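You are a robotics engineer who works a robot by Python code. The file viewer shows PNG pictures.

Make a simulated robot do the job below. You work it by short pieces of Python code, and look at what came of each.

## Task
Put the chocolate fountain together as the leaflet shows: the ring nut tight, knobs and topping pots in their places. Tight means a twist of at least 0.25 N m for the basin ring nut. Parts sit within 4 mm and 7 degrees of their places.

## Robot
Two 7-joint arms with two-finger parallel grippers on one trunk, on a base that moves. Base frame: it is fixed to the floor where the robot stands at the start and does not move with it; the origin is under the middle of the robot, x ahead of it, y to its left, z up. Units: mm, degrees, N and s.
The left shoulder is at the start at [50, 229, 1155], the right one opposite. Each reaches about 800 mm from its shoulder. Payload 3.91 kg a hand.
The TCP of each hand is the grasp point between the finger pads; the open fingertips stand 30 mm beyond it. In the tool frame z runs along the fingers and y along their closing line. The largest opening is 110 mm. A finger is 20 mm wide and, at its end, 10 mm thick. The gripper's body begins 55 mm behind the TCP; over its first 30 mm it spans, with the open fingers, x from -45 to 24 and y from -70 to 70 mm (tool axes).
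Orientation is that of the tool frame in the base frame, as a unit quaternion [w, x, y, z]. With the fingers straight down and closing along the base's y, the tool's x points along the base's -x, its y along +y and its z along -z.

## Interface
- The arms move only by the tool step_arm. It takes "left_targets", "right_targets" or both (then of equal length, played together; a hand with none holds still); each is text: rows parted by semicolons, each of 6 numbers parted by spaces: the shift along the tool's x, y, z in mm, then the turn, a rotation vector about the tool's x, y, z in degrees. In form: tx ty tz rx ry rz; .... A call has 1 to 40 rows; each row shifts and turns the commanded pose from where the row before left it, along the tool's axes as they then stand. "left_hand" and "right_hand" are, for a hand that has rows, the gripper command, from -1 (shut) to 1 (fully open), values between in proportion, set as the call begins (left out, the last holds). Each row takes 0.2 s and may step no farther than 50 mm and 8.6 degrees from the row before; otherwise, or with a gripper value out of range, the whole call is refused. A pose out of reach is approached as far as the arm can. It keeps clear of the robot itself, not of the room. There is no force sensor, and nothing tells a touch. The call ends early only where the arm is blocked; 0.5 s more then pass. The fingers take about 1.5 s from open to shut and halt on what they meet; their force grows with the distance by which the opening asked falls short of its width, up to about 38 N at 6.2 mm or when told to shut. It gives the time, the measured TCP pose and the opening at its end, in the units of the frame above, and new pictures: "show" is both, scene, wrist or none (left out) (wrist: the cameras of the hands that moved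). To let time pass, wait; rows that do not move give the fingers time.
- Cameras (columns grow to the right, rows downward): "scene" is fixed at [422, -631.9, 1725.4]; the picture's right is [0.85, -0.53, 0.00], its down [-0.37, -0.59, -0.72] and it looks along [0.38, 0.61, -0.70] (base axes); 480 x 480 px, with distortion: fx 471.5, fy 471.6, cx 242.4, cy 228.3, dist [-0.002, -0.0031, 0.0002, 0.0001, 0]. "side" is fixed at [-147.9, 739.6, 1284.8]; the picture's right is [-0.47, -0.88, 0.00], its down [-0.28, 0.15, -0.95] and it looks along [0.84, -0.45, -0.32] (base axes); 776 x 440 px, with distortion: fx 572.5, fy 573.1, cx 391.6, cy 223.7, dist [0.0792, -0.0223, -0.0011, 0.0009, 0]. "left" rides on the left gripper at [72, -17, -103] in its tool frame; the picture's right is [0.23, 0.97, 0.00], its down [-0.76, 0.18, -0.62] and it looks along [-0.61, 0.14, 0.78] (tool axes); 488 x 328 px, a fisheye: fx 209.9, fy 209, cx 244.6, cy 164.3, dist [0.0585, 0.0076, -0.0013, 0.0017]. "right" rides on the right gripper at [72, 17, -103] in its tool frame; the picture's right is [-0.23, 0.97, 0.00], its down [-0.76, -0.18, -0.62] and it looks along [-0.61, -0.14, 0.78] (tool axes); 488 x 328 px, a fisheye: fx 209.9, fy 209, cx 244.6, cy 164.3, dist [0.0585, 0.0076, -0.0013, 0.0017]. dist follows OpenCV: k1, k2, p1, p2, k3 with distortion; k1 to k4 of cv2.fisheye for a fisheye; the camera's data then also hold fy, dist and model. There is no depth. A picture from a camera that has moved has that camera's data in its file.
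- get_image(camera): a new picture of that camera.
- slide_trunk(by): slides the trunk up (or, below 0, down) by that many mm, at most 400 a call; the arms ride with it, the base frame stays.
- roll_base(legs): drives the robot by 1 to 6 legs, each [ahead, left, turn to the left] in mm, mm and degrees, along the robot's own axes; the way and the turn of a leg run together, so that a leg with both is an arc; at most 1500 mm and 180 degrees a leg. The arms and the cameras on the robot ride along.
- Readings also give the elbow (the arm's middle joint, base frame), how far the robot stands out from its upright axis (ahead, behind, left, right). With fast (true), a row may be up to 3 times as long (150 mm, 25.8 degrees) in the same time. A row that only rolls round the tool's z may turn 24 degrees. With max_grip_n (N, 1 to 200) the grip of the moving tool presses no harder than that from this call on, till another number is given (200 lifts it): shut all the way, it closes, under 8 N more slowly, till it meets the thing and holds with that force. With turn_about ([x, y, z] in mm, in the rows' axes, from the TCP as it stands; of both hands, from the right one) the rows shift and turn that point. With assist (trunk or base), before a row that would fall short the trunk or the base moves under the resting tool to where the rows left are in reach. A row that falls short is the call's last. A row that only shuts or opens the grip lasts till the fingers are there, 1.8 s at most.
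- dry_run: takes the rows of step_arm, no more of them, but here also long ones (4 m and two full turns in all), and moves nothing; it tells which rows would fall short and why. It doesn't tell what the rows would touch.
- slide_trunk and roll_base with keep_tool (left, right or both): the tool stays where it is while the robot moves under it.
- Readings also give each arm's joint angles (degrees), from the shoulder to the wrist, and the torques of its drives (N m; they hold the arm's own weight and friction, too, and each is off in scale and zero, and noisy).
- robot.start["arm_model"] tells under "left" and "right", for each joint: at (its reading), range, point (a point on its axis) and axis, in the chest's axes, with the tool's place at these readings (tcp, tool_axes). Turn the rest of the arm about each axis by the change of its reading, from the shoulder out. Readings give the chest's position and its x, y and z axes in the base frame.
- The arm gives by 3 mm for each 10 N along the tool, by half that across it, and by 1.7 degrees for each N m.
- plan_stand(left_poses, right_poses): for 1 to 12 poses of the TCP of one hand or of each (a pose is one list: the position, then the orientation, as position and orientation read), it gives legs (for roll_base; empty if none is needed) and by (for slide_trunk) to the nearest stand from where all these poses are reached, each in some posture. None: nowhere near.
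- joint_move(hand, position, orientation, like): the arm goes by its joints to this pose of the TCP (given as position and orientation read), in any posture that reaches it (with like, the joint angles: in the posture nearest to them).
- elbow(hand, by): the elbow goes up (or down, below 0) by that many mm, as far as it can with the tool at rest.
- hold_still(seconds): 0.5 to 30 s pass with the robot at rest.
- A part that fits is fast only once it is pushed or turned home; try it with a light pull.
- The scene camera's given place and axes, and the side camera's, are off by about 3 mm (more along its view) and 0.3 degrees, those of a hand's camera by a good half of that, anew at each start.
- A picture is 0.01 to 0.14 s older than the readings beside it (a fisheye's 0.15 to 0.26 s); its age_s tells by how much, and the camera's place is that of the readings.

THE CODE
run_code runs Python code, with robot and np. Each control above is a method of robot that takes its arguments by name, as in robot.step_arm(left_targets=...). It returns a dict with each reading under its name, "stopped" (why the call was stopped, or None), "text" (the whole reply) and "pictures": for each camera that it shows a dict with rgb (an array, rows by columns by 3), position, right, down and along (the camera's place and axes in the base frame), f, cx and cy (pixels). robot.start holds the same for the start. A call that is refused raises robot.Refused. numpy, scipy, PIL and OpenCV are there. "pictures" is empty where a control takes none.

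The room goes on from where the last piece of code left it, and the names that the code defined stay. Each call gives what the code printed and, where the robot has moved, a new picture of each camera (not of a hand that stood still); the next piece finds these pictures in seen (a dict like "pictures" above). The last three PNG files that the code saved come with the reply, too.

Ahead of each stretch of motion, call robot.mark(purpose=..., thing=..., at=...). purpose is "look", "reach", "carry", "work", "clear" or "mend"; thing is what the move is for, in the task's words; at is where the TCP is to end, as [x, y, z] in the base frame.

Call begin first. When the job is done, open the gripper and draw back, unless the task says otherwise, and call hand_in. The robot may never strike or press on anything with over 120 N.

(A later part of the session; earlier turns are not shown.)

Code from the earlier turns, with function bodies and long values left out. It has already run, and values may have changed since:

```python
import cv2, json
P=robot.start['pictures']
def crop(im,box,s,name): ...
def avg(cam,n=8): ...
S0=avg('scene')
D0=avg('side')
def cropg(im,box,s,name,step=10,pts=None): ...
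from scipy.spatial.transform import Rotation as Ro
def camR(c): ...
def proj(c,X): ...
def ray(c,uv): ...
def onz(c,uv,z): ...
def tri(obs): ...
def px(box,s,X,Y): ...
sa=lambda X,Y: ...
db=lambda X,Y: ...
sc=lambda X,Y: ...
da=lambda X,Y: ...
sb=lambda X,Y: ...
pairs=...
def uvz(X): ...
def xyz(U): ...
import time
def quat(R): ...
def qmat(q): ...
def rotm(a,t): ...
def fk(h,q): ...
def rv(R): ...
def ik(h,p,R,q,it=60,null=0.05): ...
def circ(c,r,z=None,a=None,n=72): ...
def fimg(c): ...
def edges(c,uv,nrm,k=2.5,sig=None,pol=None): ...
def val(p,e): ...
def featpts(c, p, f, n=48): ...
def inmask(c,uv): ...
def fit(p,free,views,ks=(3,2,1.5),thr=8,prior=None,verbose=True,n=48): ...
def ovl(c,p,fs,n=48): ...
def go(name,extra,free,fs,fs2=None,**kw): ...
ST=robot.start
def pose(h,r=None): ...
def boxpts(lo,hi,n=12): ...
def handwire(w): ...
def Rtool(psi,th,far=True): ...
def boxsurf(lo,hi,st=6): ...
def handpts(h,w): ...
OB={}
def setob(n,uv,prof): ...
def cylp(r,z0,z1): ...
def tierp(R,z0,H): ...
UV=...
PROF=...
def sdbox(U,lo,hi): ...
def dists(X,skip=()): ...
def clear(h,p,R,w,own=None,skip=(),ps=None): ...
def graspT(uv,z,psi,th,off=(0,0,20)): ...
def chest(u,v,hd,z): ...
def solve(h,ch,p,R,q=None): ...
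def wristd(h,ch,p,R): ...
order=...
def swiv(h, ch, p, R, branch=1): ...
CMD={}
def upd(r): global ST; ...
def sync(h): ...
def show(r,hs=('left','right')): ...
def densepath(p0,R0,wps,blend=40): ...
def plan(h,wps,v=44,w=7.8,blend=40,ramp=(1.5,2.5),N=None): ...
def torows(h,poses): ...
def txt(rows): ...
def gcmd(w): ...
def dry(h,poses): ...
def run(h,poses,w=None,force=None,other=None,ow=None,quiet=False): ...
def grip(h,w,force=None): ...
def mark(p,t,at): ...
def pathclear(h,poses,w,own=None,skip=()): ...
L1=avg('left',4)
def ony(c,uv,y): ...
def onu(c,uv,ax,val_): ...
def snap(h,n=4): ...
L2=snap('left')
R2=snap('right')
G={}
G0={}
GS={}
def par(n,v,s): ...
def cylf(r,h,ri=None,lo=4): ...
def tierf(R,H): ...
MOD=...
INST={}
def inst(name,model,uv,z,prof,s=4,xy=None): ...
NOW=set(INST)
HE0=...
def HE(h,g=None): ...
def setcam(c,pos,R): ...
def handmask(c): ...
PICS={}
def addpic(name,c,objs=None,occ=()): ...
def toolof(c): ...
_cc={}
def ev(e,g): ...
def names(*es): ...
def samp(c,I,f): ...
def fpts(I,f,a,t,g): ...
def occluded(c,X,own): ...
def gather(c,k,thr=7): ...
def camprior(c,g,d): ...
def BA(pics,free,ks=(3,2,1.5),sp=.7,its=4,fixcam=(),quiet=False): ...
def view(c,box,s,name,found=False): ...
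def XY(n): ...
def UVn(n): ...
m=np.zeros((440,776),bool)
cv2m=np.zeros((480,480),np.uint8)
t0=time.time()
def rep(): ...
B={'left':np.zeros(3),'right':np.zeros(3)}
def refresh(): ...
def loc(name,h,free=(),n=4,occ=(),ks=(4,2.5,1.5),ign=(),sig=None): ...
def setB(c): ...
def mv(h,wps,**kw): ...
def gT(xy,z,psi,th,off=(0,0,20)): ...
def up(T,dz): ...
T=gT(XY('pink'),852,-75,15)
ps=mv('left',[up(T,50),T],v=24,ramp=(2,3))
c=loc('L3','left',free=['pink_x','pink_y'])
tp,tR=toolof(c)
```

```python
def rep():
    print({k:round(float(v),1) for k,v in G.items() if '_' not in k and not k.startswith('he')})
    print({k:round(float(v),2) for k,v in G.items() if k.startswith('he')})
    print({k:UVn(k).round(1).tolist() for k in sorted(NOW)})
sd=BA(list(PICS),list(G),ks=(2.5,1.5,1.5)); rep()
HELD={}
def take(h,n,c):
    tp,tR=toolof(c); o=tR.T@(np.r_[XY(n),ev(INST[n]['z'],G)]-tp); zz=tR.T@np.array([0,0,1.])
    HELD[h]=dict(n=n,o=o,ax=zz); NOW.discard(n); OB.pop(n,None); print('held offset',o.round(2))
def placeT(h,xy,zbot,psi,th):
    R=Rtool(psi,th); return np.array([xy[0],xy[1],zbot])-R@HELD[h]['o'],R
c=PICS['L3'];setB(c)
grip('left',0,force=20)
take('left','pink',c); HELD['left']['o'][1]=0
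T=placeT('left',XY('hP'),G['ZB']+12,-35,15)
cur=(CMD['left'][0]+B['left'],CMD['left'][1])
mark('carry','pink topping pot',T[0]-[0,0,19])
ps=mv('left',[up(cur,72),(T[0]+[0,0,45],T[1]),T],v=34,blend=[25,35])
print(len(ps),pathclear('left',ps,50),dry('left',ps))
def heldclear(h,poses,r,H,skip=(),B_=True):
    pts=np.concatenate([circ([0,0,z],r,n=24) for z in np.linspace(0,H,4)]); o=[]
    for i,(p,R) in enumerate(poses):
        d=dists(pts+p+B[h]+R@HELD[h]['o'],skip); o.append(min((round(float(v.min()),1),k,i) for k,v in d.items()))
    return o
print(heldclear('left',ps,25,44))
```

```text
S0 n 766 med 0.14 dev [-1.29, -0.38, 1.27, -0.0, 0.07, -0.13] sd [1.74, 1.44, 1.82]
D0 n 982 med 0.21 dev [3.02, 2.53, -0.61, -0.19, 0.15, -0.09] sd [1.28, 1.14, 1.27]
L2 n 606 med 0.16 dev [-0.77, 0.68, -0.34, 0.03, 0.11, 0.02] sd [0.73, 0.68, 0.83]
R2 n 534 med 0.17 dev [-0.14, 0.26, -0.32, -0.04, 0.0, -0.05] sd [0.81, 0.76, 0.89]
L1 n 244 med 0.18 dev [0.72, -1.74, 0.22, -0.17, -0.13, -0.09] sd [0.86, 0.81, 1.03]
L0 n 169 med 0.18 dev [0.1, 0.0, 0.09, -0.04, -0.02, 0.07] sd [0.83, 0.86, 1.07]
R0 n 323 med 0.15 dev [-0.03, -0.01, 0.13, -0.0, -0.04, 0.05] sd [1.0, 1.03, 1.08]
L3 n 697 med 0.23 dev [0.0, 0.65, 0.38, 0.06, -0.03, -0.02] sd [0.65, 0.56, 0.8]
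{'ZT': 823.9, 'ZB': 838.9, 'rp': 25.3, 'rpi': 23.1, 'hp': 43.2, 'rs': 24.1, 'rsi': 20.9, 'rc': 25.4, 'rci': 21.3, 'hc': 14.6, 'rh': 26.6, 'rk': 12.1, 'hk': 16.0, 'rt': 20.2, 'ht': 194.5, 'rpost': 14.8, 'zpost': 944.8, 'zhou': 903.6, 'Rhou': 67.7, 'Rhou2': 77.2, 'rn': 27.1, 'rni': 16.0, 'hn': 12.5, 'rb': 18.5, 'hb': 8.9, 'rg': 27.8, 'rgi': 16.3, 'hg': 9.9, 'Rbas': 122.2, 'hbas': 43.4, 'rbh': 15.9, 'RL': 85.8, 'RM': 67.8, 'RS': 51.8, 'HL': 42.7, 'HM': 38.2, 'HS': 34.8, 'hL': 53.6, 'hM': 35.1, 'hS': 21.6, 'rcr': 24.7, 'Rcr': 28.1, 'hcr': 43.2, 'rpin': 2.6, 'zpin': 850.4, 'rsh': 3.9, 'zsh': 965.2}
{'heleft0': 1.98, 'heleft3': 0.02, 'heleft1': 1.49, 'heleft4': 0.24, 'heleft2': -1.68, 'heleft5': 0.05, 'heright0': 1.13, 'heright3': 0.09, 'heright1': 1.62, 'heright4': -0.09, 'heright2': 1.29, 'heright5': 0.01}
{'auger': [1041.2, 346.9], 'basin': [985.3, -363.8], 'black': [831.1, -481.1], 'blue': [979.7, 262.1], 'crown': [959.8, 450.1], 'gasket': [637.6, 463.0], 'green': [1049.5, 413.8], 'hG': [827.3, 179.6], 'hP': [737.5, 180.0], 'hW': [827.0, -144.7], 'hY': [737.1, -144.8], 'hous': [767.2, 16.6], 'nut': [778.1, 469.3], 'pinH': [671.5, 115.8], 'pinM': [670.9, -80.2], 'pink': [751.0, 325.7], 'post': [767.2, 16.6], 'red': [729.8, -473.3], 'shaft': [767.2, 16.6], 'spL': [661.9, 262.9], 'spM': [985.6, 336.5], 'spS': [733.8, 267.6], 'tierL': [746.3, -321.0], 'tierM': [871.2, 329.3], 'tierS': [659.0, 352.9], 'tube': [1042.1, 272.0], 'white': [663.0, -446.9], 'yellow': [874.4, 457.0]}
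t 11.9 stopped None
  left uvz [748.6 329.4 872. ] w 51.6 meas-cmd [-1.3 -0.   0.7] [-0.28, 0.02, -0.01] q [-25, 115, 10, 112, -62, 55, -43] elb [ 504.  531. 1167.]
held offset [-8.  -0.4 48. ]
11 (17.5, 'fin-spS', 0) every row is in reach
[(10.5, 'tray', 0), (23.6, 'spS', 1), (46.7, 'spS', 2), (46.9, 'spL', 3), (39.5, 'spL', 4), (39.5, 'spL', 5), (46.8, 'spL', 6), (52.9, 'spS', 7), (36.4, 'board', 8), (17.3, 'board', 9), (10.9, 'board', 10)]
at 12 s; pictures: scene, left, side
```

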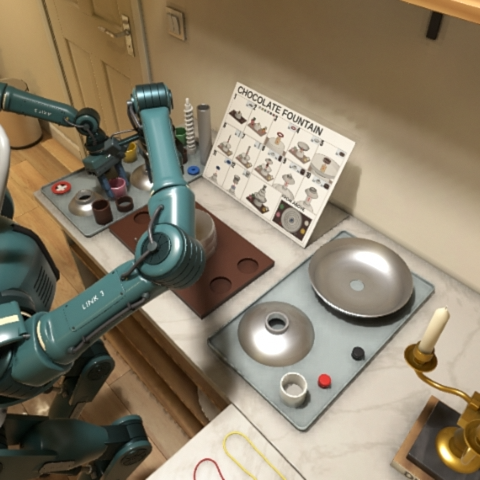

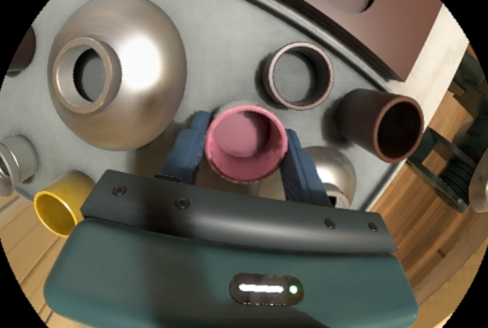

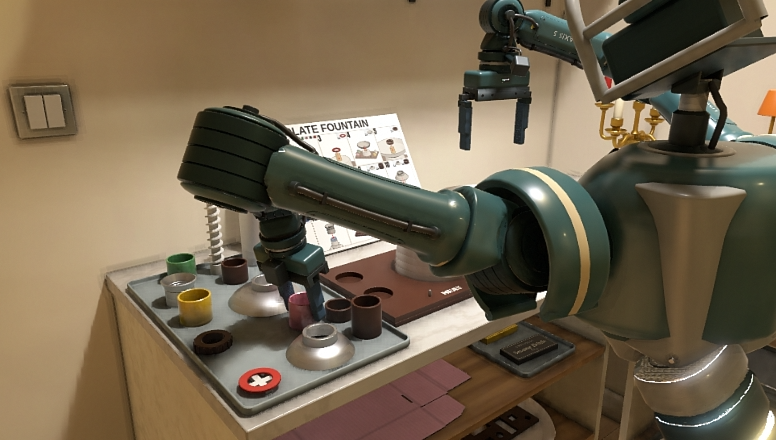

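```python
def heldinst(h,name,model,prof,c_tool=None):
    p=CMD[h][0]+B[h]+CMD[h][1]@HELD[h]['o']
    par(name+'_x',p[0],2.5);par(name+'_y',p[1],2.5);par(name+'_z',p[2],.8)
    INST[name]=dict(m=model,x=name+'_x',y=name+'_y',z=name+'_z',prof=prof)
def locheld(name,h,model,prof,free=(),ks=(5,3,2,1.5),update=True,**kw):
    hn='H'+name; heldinst(h,hn,model,prof); NOW.add(hn)
    try: c=loc(name,h,free=[hn+'_x',hn+'_y',hn+'_z']+list(free),ks=ks,**kw)
    finally: NOW.discard(hn)
    tp,tR=toolof(c); X=np.array([G[hn+a] for a in('_x','_y','_z')]); o=tR.T@(X-tp)
    print('  held at uvz',uvz(X).round(2).tolist(),'in tool',o.round(2).tolist(),'was',HELD[h]['o'].round(2).tolist())
    c['heldX']=X;c['heldo']=o
    if update: HELD[h]['o']=o
    return c
potp=[(25,0,44)]
c=locheld('L4','left','pot',potp)
view(c,(140,60,350,220),6,'a.png')
cropg(PICS['L3']['rgb'],(140,60,350,220),6,'b.png')
```

```text
L4 n 692 med 0.28 dev [0.11, 0.92, -0.71, 0.09, -0.02, 0.02] sd [0.18, 0.17, 0.08]
  true-cmd [-0.84, 0.85, -0.13] [-0.24, -0.08, -0.02] B [-0.87, 0.69, 0.99]
  held at uvz [748.6, 325.13, 824.2] in tool [-7.81, 1.81, 46.57] was [-7.95, 0.0, 47.95]
at 12 s; pictures: a.png, b.png
```

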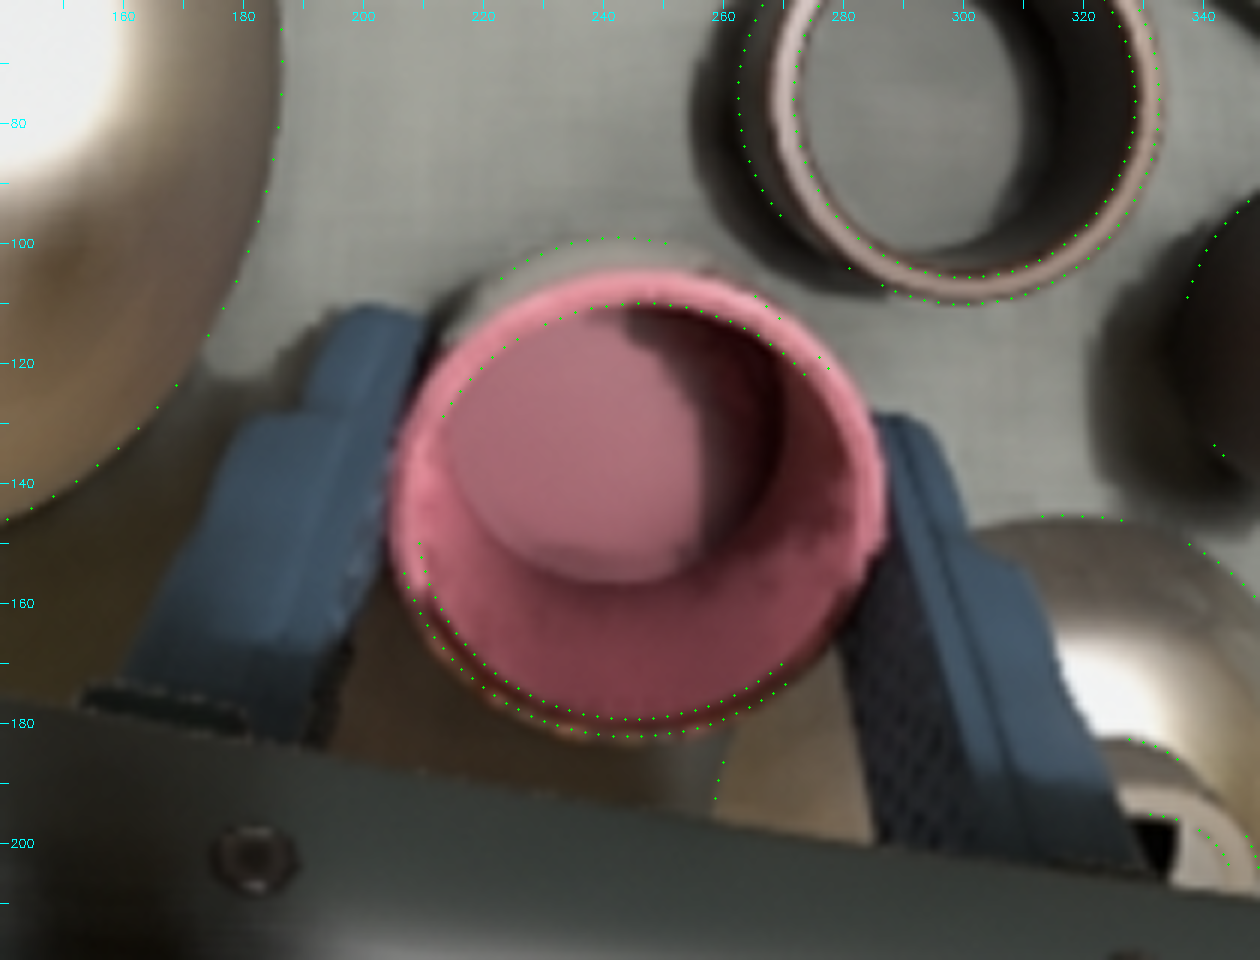

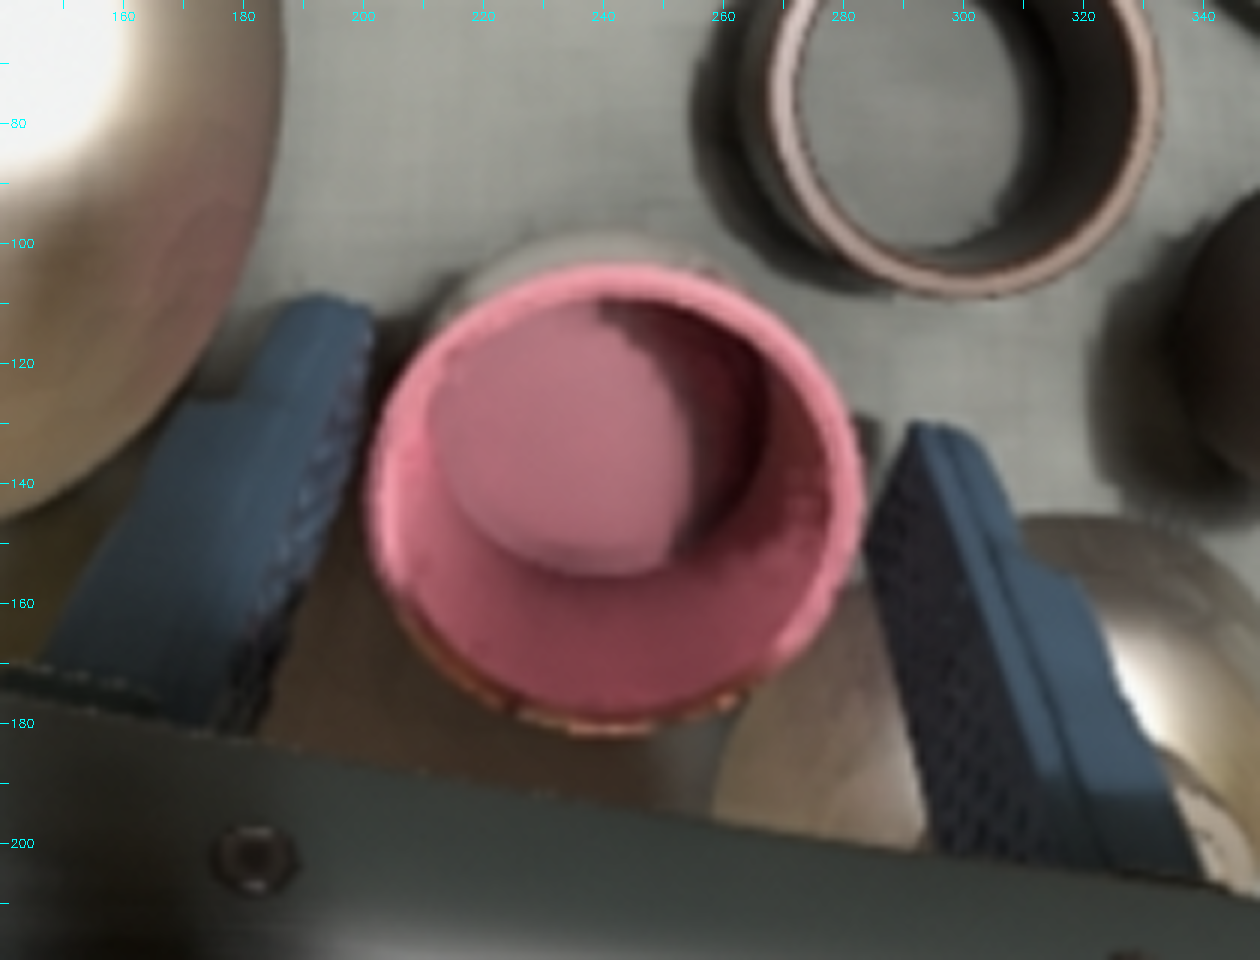

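```python
G0['heleft1']=G['heleft1']=-.3;GS['heleft1']=.25
for n,v in [('rpo',25),('rpb',25),('rso',24),('rsb',24),('rco',25.4),('rcb',25.4)]: par(n,v,1)
def ringf(r,ro,ri,rb,h): return [('far',ro,h),('in',ro,h,),('in',ri,h),('near',rb,'0'),('sil',r,'4',h+'-4')]
MOD['pot']=ringf('rp','rpo','rpi','rpb','hp')
for k in 'LMS':
    MOD['sp'+k]=ringf('rs','rso','rsi','rsb','h'+k)
    MOD['tier'+k]=[('far','rco','H'+k),('in','rco','H'+k),('in','rci','H'+k),('near','rcb','H'+k+'-hc'),('rim','R'+k,'0')]
sd=BA(list(PICS),list(G),ks=(2.5,1.5,1.5)); rep()
c=PICS['L4'];setB(c);tp,tR=toolof(c);HELD['left']['o']=tR.T@(np.array([G['HL4'+a] for a in('_x','_y','_z')])-tp);print(HELD,B)
T=placeT('left',XY('hP'),G['ZB']+10,-35,15)
def cur(h): return CMD[h][0]+B[h],CMD[h][1]
ps=mv('left',[up(cur('left'),72),(T[0]+[0,0,45],T[1]),T],v=34,blend=[25,35])
run('left',ps)
c=locheld('L5','left','pot',potp,free=[]); print('hole-held',XY('hP')-c['heldX'][:2])
view(c,(0,0,488,240),3,'a.png')
```

```text
S0 n 768 med 0.15 dev [-1.17, -0.62, 0.52, 0.02, 0.03, -0.15] sd [1.73, 1.42, 1.81]
D0 n 988 med 0.20 dev [3.86, 2.94, -1.12, -0.19, 0.12, -0.11] sd [1.22, 1.11, 1.19]
L2 n 702 med 0.16 dev [-1.0, 0.42, -0.19, 0.0, 0.08, -0.01] sd [0.52, 0.63, 0.66]
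R2 n 535 med 0.18 dev [-0.07, 0.23, -0.32, -0.03, -0.01, -0.06] sd [0.76, 0.75, 0.76]
L1 n 242 med 0.19 dev [0.64, -2.01, 0.25, -0.19, -0.14, -0.1] sd [0.68, 0.77, 0.88]
L0 n 168 med 0.17 dev [0.14, 0.45, 0.26, 0.01, -0.04, 0.1] sd [0.79, 0.7, 0.94]
R0 n 320 med 0.16 dev [-0.01, 0.01, 0.08, -0.0, -0.04, 0.05] sd [0.97, 1.03, 0.99]
L3 n 1023 med 0.19 dev [-0.33, 0.18, 0.59, 0.06, -0.04, -0.03] sd [0.44, 0.52, 0.6]
L4 n 1002 med 0.18 dev [-0.16, 0.48, -0.55, 0.09, -0.04, 0.0] sd [0.45, 0.52, 0.6]
{'ZT': 823.8, 'ZB': 838.7, 'rp': 25.4, 'rpi': 23.1, 'hp': 43.1, 'rs': 24.1, 'rsi': 21.2, 'rc': 25.5, 'rci': 21.3, 'hc': 14.0, 'rh': 26.6, 'rk': 12.1, 'hk': 16.0, 'rt': 20.1, 'ht': 194.6, 'rpost': 14.8, 'zpost': 944.6, 'zhou': 903.5, 'Rhou': 67.7, 'Rhou2': 77.2, 'rn': 27.0, 'rni': 16.0, 'hn': 12.5, 'rb': 18.5, 'hb': 8.9, 'rg': 27.8, 'rgi': 16.3, 'hg': 9.8, 'Rbas': 122.2, 'hbas': 43.5, 'rbh': 15.9, 'RL': 85.9, 'RM': 67.9, 'RS': 51.9, 'HL': 42.6, 'HM': 38.3, 'HS': 34.8, 'hL': 54.9, 'hM': 35.8, 'hS': 22.1, 'rcr': 24.6, 'Rcr': 28.1, 'hcr': 43.4, 'rpin': 2.6, 'zpin': 850.2, 'rsh': 3.8, 'zsh': 965.1, 'rpo': 26.3, 'rpb': 25.0, 'rso': 23.6, 'rsb': 24.4, 'rco': 25.4, 'rcb': 25.9}
{'heleft0': 2.09, 'heleft3': -0.03, 'heleft1': -0.09, 'heleft4': 0.2, 'heleft2': -1.58, 'heleft5': 0.03, 'heright0': 0.58, 'heright3': 0.07, 'heright1': 1.55, 'heright4': -0.13, 'heright2': 1.6, 'heright5': 0.01}
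{'auger': [1041.2, 346.9], 'basin': [986.1, -364.0], 'black': [831.8, -481.2], 'blue': [980.7, 262.1], 'crown': [960.8, 449.9], 'gasket': [638.6, 463.0], 'green': [1050.4, 413.6], 'hG': [828.4, 179.4], 'hP': [738.5, 180.0], 'hW': [827.9, -144.8], 'hY': [738.0, -144.9], 'hous': [768.1, 16.5], 'nut': [779.0, 469.3], 'pinH': [672.3, 115.7], 'pinM': [671.7, -80.3], 'post': [768.1, 16.5], 'red': [730.5, -473.4], 'shaft': [768.1, 16.5], 'spL': [663.3, 263.0], 'spM': [986.8, 336.6], 'spS': [734.8, 267.1], 'tierL': [747.1, -321.1], 'tierM': [872.3, 329.4], 'tierS': [659.9, 353.0], 'tube': [1043.1, 271.8], 'white': [663.4, -446.2], 'yellow': [874.5, 456.8]}
{'left': {'n': 'pink', 'o': array([-7.9,  0.4, 46.8]), 'ax': array([ 0.3, -0. , -1. ])}} {'left': array([-1.1,  0.4,  0. ]), 'right': array([-0.2,  0.3, -0.3])}
t 14.5 stopped None
  left uvz [736.8 181.8 895.8] w 51.4 meas-cmd [ 0.8 -0.4 -0.1] [-0.1, 0.1, -0.18] q [-37, 140, 29, 123, -74, 44, 36] elb [ 573.  436. 1239.]
L5 n 453 med 0.23 dev [-1.27, 0.46, 1.36, -0.07, 0.08, 0.13] sd [0.27, 0.21, 0.13]
  true-cmd [-0.58, 0.54, 1.77] [-0.08, 0.18, 0.03] B [-1.12, 0.41, 0.03]
  held at uvz [739.18, 179.83, 849.76] in tool [-7.78, 0.37, 47.52] was [-7.88, 0.39, 46.76]
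hole-held [-0.7  0. ]
at 15 s; pictures: scene, left, side, a.png
```

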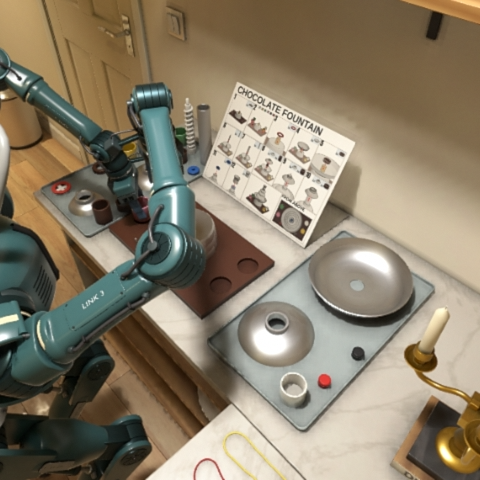

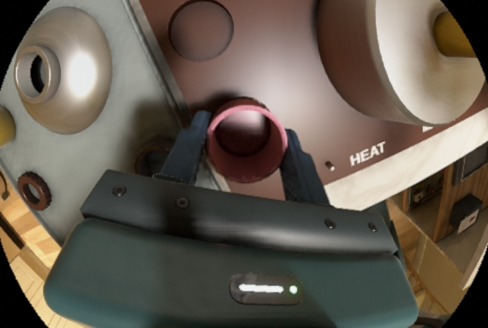

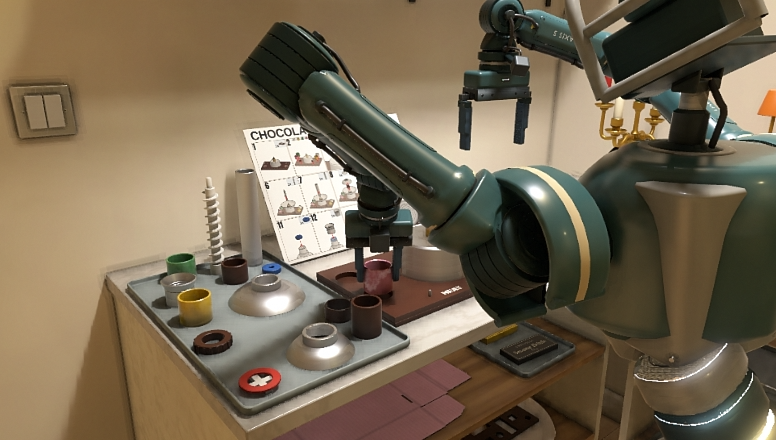

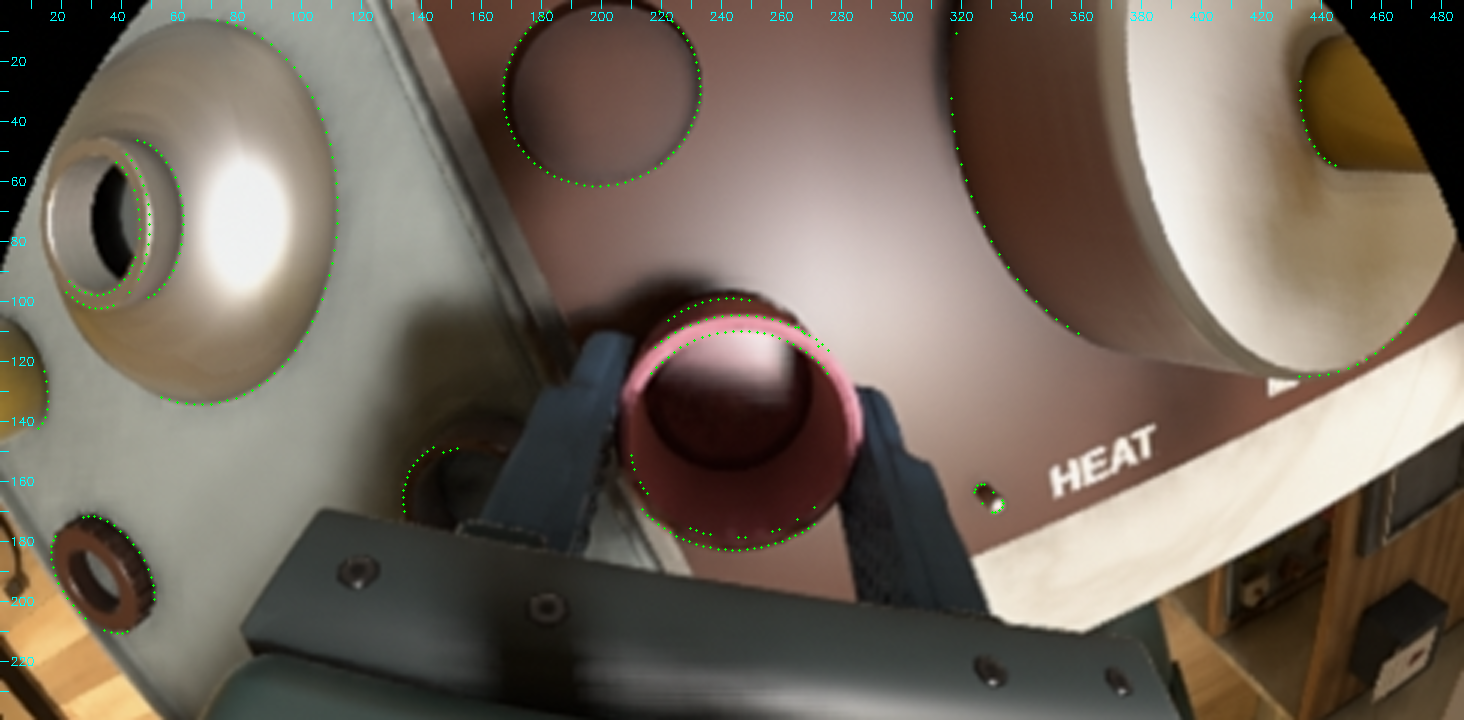

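```python
par('dh',6,3); MOD['hole']=[('all','rh','0'),('far','rh','-dh')]
cropg(D0['rgb'],(325,262,405,305),14,'a.png',pts=[proj(D0,circ(np.r_[XY(k),G['ZB']-d],G['rh'],n=40)) for k in('hG','hP') for d in (0,6)])
cropg(R2['rgb'],(340,25,400,110),12,'b.png',pts=[proj(R2,circ(np.r_[XY(k),G['ZB']-d],G['rh'],n=40)) for k in('hG','hP') for d in (0,6)])
sd=BA(list(PICS),list(G),ks=(1.5,1.2),quiet=True); print(G['dh'],sd['dh'],G['ZB'],G['rh'])
c=PICS['L5'];print(XY('hP')-[G['HL5_x'],G['HL5_y']],G['HL5_z'])
```

```text
9.373265043131015 0.2864007233367307 838.5895992548858 26.734965174715295
[-0.6 -0.2] 848.953473909802
at 15 s; pictures: a.png, b.png
```

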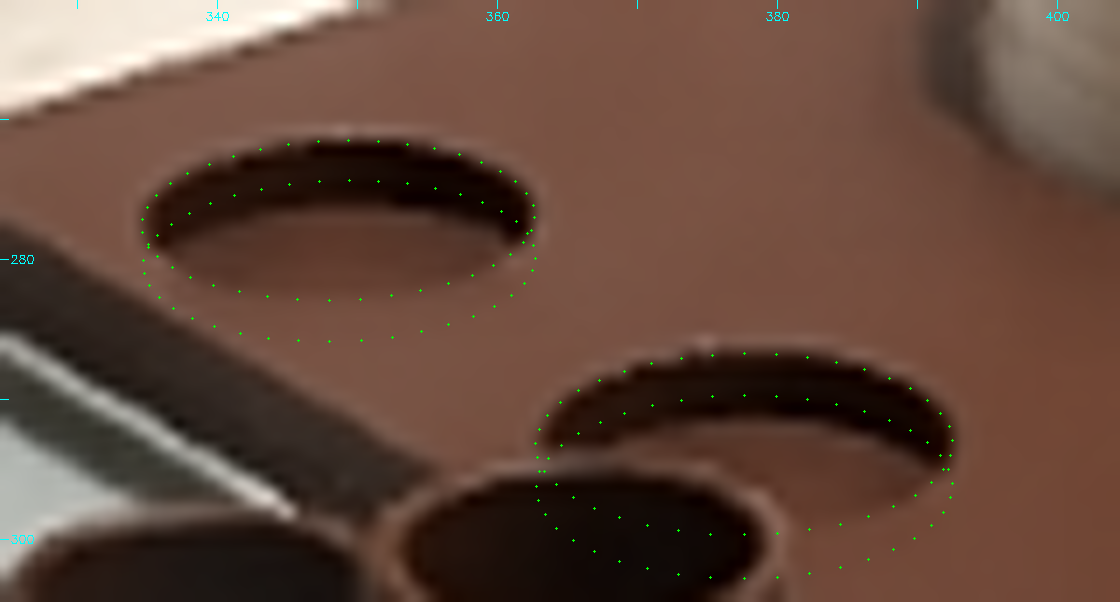

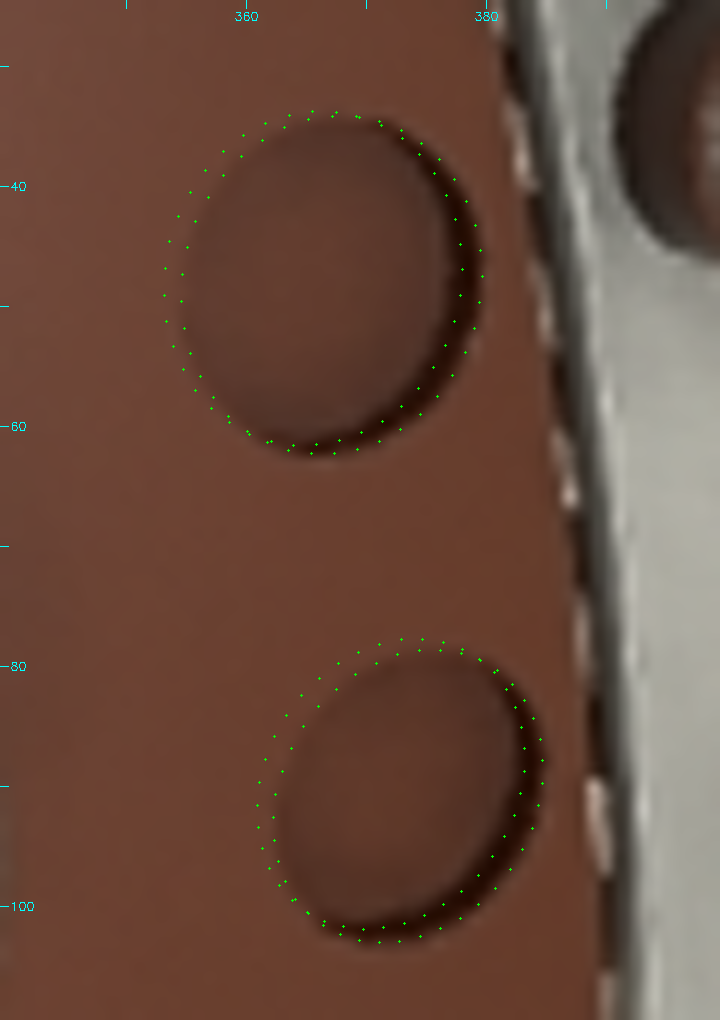

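```python
def rel(h,ds,**kw): return plan(h,[(CMD[h][0]+np.array(d,float),CMD[h][1]) for d in ds],**kw)
d=XY('hP')-[G['HL5_x'],G['HL5_y']]
run('left',rel('left',[[*d,-5],[*d,-20.3]],v=7,blend=3,ramp=(1,1.5)))
c=locheld('L6','left','pot',potp,update=False); print('hole-held',XY('hP')-c['heldX'][:2])
view(c,(100,0,400,200),4,'a.png')
```

```text
t 15.8 stopped None
  left uvz [734.8 183.3 877.9] w 51.4 meas-cmd [-0.9  0.9  2.3] [-0.05, -0.14, -0.05] q [-42, 136, 34, 123, -82, 46, 40] elb [ 580.  444. 1210.]
L6 n 403 med 0.27 dev [0.05, -1.01, -0.37, 0.09, 0.06, 0.05] sd [0.25, 0.19, 0.14]
  true-cmd [-0.77, -0.48, 1.97] [-0.02, -0.11, -0.02] B [-1.12, 0.41, 0.03]
  held at uvz [737.91, 179.1, 828.89] in tool [-8.51, 0.37, 48.15] was [-7.78, 0.37, 47.52]
hole-held [0.6 0.9]
at 16 s; pictures: scene, left, side, a.png
```

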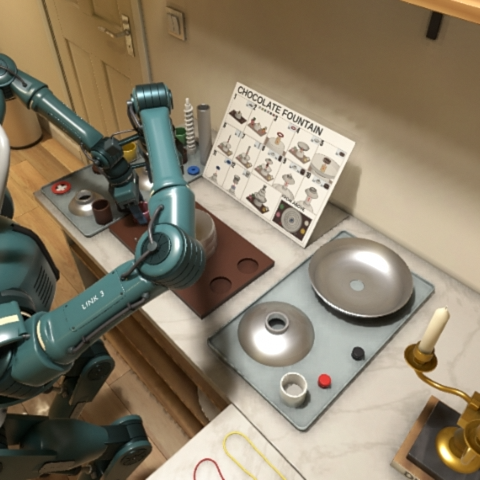

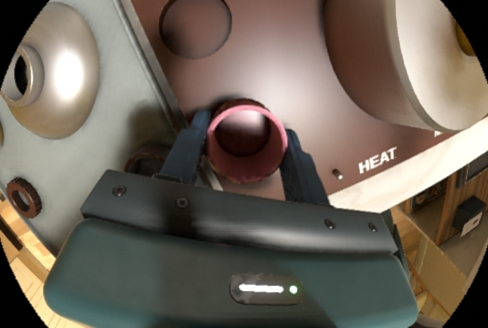

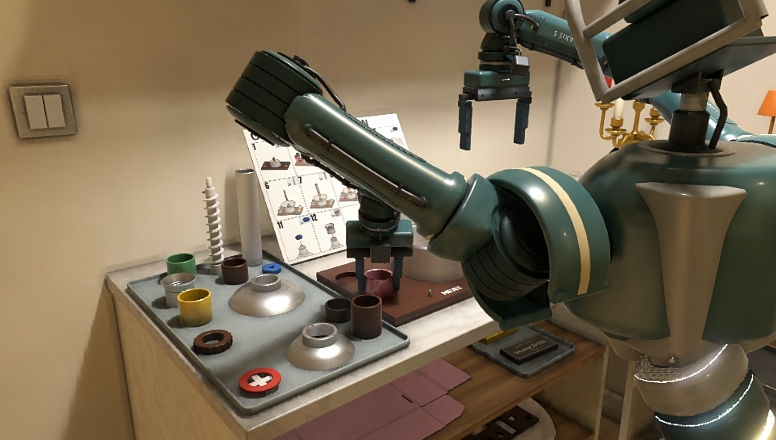

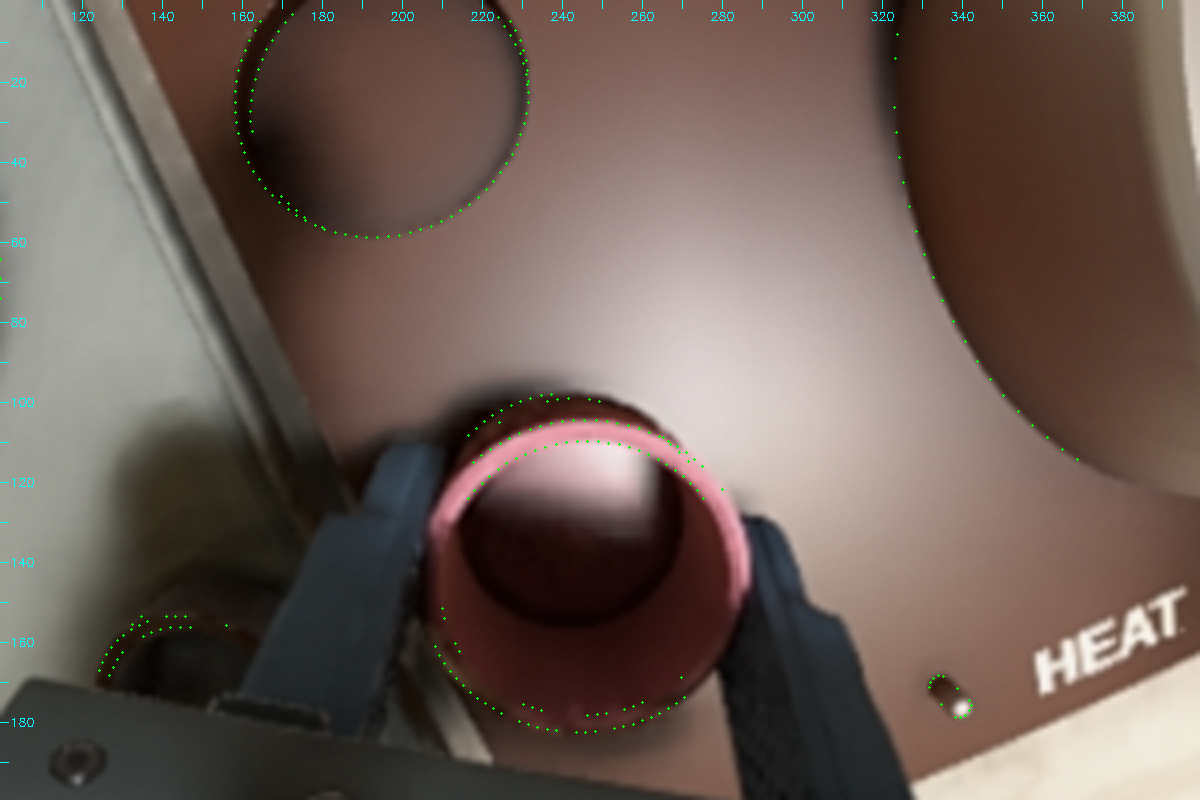

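```python
def put(h,name,model,xy,z,prof):
    par(name+'_x',xy[0],1.5);par(name+'_y',xy[1],1.5); INST[name]=dict(m=model,x=name+'_x',y=name+'_y',z=z,prof=prof); NOW.add(name)
    z0=ev(z,G); OB[name]=(np.array(xy,float),[(r,z0+a,z0+b) for r,a,b in prof]); HELD.pop(h,None)
put('left','pinkP','pot',XY('hP'),'ZB-dh',potp); NOW.discard('hP'); refresh()
CH=(np.array(ST['chest position']),np.array(ST['chest axes']).T); print(CH[0])
for th in (40,45,50):
    print(th,[(psi,round(clear('left',*gT(XY('green'),854,psi,th,(0,0,22)),62,own='green')[0]),round(wristd('left',CH,*gT(XY('green'),854,psi,th,(0,0,22))))) for psi in range(-50,-9,5)])
T=gT(XY('green'),854,-30,45,(0,0,22)); print(clear('left',*T,62,own='green'))
pre=(T[0]-45*T[1][:,2]+[0,0,25],T[1])
ps=mv('left',[up(cur('left'),75),(pre[0]-70*T[1][:,2]+[0,0,10],T[1]),pre],blend=[30,60])
print(len(ps),pathclear('left',ps,64,own='pinkP'),dry('left',ps+mv('left',[T])[-1:]))
```

```text
[ 264.8  114.2 1053.1]
40 [(-50, 19, 637), (-45, 16, 625), (-40, 13, 615), (-35, 11, 605), (-30, 10, 595), (-25, 10, 586), (-20, 10, 578), (-15, 8, 571), (-10, 7, 566)]
45 [(-50, 17, 633), (-45, 16, 621), (-40, 13, 609), (-35, 11, 598), (-30, 10, 587), (-25, 10, 578), (-20, 10, 569), (-15, 9, 561), (-10, 7, 554)]
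50 [(-50, 8, 631), (-45, 8, 618), (-40, 8, 605), (-35, 8, 593), (-30, 8, 581), (-25, 8, 570), (-20, 8, 561), (-15, 8, 552), (-10, 8, 545)]
(10.180611196869467, 'fin-auger')
14 (32.9, 'fin-auger', 13) left hand would fall short: row 15 (row 15: joint 1 at its end (1 is at the shoulder); short by 27.0 mm and 0.0 degrees; another posture of the arm reaches the last pose; with assist the robot looks for a place from which the rows are in reach)
at 16 s; pictures: scene, side
```

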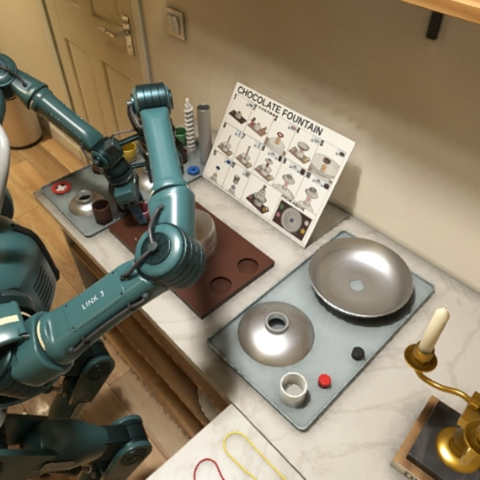

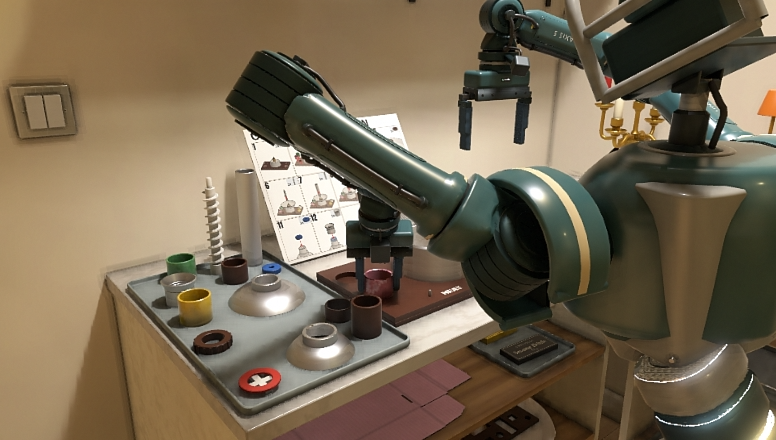

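```python
def qnow(h): return np.radians(ST[h+'_joint angles'])
def ikw(h,T,q,null=0.0,it=40):
    q,e,er,ps=ik(h,CH[1].T@(T[0]-CH[0]),CH[1].T@T[1],q,it=it,null=null); return q,e,er
def fkw(h,q):
    t,R,ps,_=fk(h,q); return CH[1]@t+CH[0],CH[1]@R,ps@CH[1].T+CH[0]
def jpath(h,qa,qb,w,n=11):
    for s in np.linspace(0,1,n):
        p,R,ps=fkw(h,qa+(qb-qa)*s); print('  ',uvz(p).round(),'tilt',round(np.degrees(np.arccos(-R[2,2]))),clear(h,p,R,w,ps=ps))
qa,e,er=ikw('left',up(cur('left'),90),qnow('left')); print(np.degrees(qa),e)
for Tn in [(pre[0]-70*T[1][:,2]+[0,0,10],T[1]),gT(XY('yellow'),960,0,20)]:
    qb,e,er=ikw('left',Tn,np.radians([75,70,-72,80,-90,55,0]),null=.02); print(np.degrees(qb),e); jpath('left',qa,qb,64)
```

```text
[-31.9 133.9  38.9 120.4 -66.6  58.2  31.3] 8.038873388460929e-14
[ 83.2  68.7 -65.3  62.4 -80.3  64.8 -28.9] 1.2710574864626038e-13
   [734. 183. 966.] tilt 15 (61.352639716333826, 'fin-pinkP')
   [ 783.  254. 1009.] tilt 23 (104.74308670218544, 'fin-pinkP')
   [ 811.  330. 1042.] tilt 29 (150.06282553500725, 'fin-tierM')
   [ 824.  402. 1058.] tilt 34 (158.21510293630334, 'fin-yellow')
   [ 832.  462. 1055.] tilt 38 (155.6043007042893, 'fin-yellow')
   [ 840.  504. 1038.] tilt 41 (143.98863565569442, 'fin-yellow')
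   [ 855.  526. 1014.] tilt 43 (121.38086629357879, 'fin-yellow')
   [877. 528. 990.] tilt 45 (98.33390125447984, 'fin-yellow')
   [905. 514. 974.] tilt 46 (82.74895106062732, 'fin-yellow')
   [936. 490. 972.] tilt 46 (77.70792580255795, 'fin-crown')
   [967. 462. 986.] tilt 45 (81.0554826375579, 'fin-auger')
[ 91.8  75.  -73.2  85.4 -98.3  89.9  20.6] 3.8553082408300657e-13
   [734. 183. 966.] tilt 15 (61.352639716333826, 'fin-pinkP')
   [ 770.  260. 1002.] tilt 20 (96.46035453357254, 'fin-pinkP')
   [ 786.  335. 1027.] tilt 25 (146.48876308789087, 'fin-tierM')
   [ 789.  402. 1037.] tilt 27 (148.54593141322115, 'fin-yellow')
   [ 787.  454. 1032.] tilt 28 (145.1722035929062, 'fin-yellow')
   [ 787.  488. 1014.] tilt 27 (128.54857826238703, 'fin-yellow')
   [794. 503. 992.] tilt 26 (107.46839613754554, 'fin-yellow')
   [807. 503. 973.] tilt 25 (85.14907605524266, 'fin-yellow')
   [826. 491. 962.] tilt 23 (68.12470379296289, 'fin-yellow')
   [847. 474. 963.] tilt 21 (65.34776774250527, 'fin-yellow')
   [868. 457. 979.] tilt 20 (78.5465222546914, 'fin-yellow')
at 16 s; pictures: none, as the robot has not moved
```

```python
def jmove(h,T,like):
    r=upd(robot.joint_move(hand=h,position=[float(a) for a in T[0]-B[h]],orientation=quat(T[1]),like=[float(a) for a in like])); CMD[h]=(T[0]-B[h],T[1]); show(r,(h,))
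    if r['stopped']: raise RuntimeError(r['text'])
mark('clear','pink topping pot',cur('left')[0]+[0,0,80])
grip('left',64)
run('left',rel('left',[[0,0,80]],v=35,ramp=(1.5,1)))
Tg=T; hov=(pre[0]-35*T[1][:,2]+[0,0,10],T[1])
mark('reach','green topping pot',Tg[0])
jmove('left',hov,[80,62,-68,55,-78,60,-30])
c=loc('L7','left',free=['green_x','green_y']); view(c,(0,0,488,240),3,'a.png')
```

```text
t 16.4 stopped None
  left uvz [734.3 181.1 874.9] w 64.2 meas-cmd [-0.9 -1.3 -0.7] [-0.16, -0.12, -0.07] q [-43, 136, 34, 123, -82, 46, 41] elb [ 583.  441. 1212.]
t 17.6 stopped None
  left uvz [734.5 182.4 955.7] w 64.2 meas-cmd [-1.   0.   0.1] [-0.25, 0.02, -0.08] q [-34, 133, 40, 121, -69, 58, 32] elb [ 553.  460. 1233.]
t 21.9 stopped None
  left uvz [990.7 449.6 961.4] w 64.2 meas-cmd [1.2 0.4 0.3] [0.11, 0.06, -0.19] q [81, 64, -65, 57, -81, 62, -31] elb [ 579.  507. 1038.]
L7 n 371 med 0.23 dev [-1.48, -0.35, -0.66, -0.0, 0.08, -0.03] sd [0.34, 0.32, 0.43]
  true-cmd [-0.07, 0.46, -0.33] [0.07, 0.11, -0.15] B [-1.12, 0.41, 0.03]
at 22 s; pictures: scene, left, side, a.png
```

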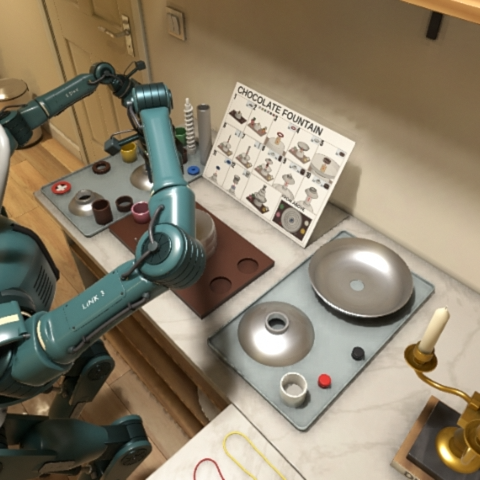

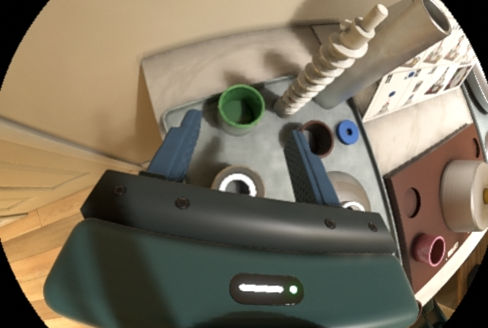

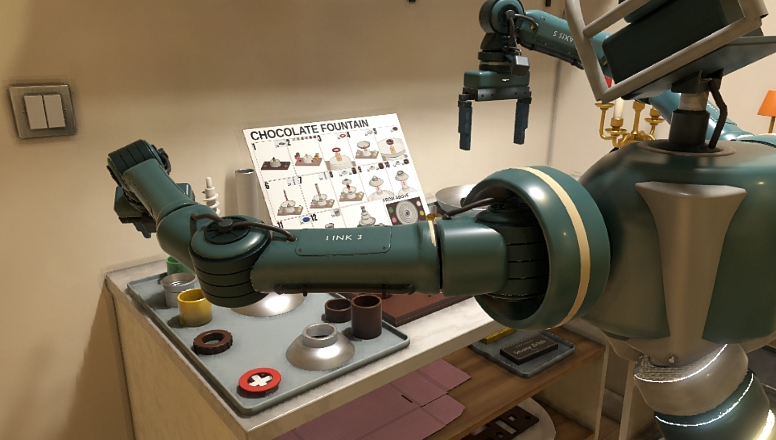

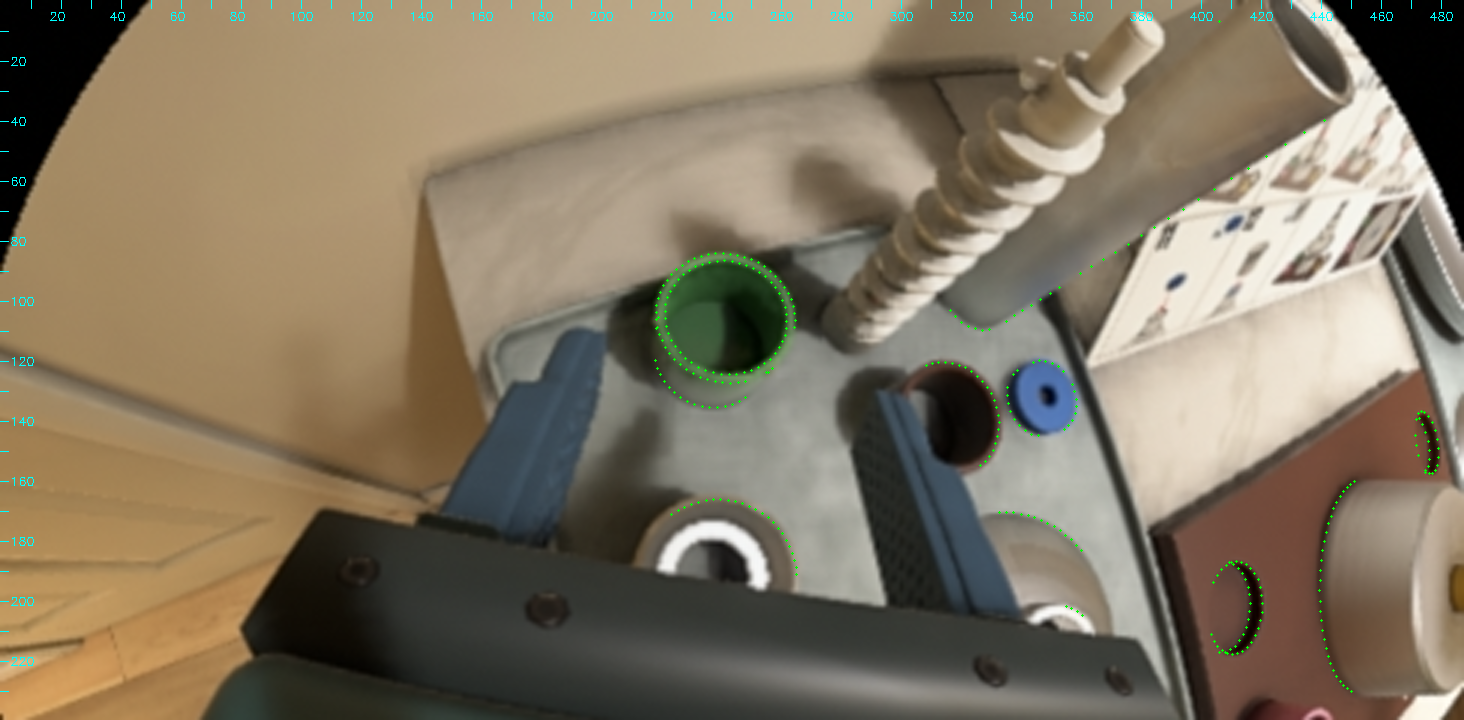

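```python
X,e=tri([(S0,pairs['auger'][0]),(D0,pairs['auger'][1]),(c,(381.5,10))]); print(uvz(X),e)
G['auger_x'],G['auger_y']=X[:2];G0['auger_x'],G0['auger_y']=X[:2]; refresh(); setB(c)
Tg=gT(XY('green'),854,-30,45,(0,0,22)); pre=(Tg[0]-25*Tg[1][:,2]+[0,0,22],Tg[1])
ps=mv('left',[pre,Tg],v=22,ramp=(1.5,3),blend=25)
print([clear('left',p+B['left'],R,62,own='green') for p,R in ps],dry('left',ps))
```

```text
[1043.5  347.3 1017.8] [array([-0.2,  0.3]), array([-0.1, -0.1]), array([ 0.1, -1.4])]
[(54.244684505153884, 'fin-auger'), (43.64419018743862, 'fin-auger'), (33.30705628083263, 'fin-auger'), (24.1101476118409, 'fin-auger'), (16.763952871099466, 'fin-auger'), (12.142182994871678, 'fin-auger'), (9.779522904406836, 'fin-auger'), (9.071152890314199, 'fin-auger')] every row is in reach
at 22 s; pictures: scene, side
```

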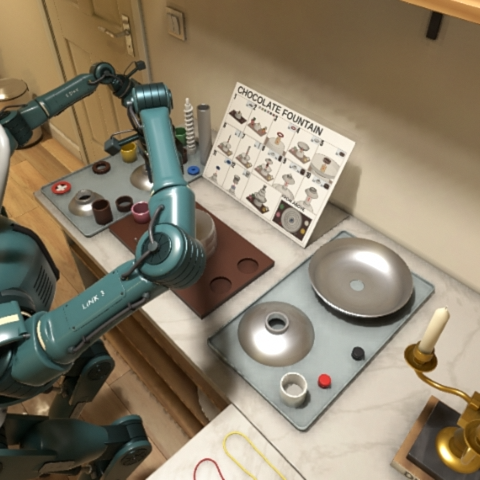

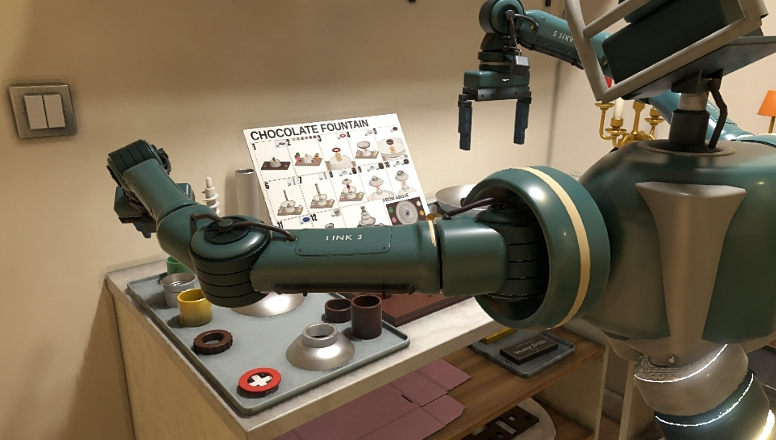

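```python
run('left',ps,w=61)
c=loc('L8','left',free=['green_x','green_y']); tp,tR=toolof(c); o=tR.T@(np.r_[XY('green'),854]-tp); print('pot in tool',o); setB(c)
view(c,(0,0,488,240),3,'a.png')
if abs(o[1])<3 and abs(o[0])<4:
    grip('left',0,force=20); take('left','green',c); HELD['left']['o'][1]=0
    c=locheld('L9','left','pot',potp); view(c,(100,0,400,220),4,'b.png')
```

```text
t 23.9 stopped None
  left uvz [1040.2  420.2  867.9] w 61.4 meas-cmd [ 2.1  0.1 -2. ] [0.07, 0.07, -0.08] q [75, 50, -65, 38, -78, 54, -42] elb [ 623.  456. 1007.]
L8 n 390 med 0.21 dev [-0.92, 0.78, 0.69, 0.01, -0.03, -0.04] sd [0.32, 0.33, 0.21]
  true-cmd [0.39, 1.24, 0.06] [0.1, 0.01, -0.11] B [-0.07, 0.46, -0.33]
pot in tool [-0.9 -0.6 21.6]
t 25.0 stopped None
  left uvz [1039.7  421.   870.5] w 51.3 meas-cmd [1.4 0.8 0.6] [0.01, 0.08, -0.23] q [75, 50, -65, 38, -78, 54, -42] elb [ 628.  453. 1007.]
held offset [-22.2  -0.6  43. ]
L9 n 349 med 0.21 dev [-0.29, 1.14, -1.29, 0.04, -0.04, -0.02] sd [0.32, 0.34, 0.37]
  true-cmd [0.64, 1.34, -0.64] [-0.0, 0.04, -0.21] B [0.39, 1.24, 0.06]
  held at uvz [1051.33, 413.98, 823.37] in tool [-22.13, 0.46, 42.75] was [-22.23, 0.0, 43.01]
at 25 s; pictures: scene, left, side, a.png, b.png
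```

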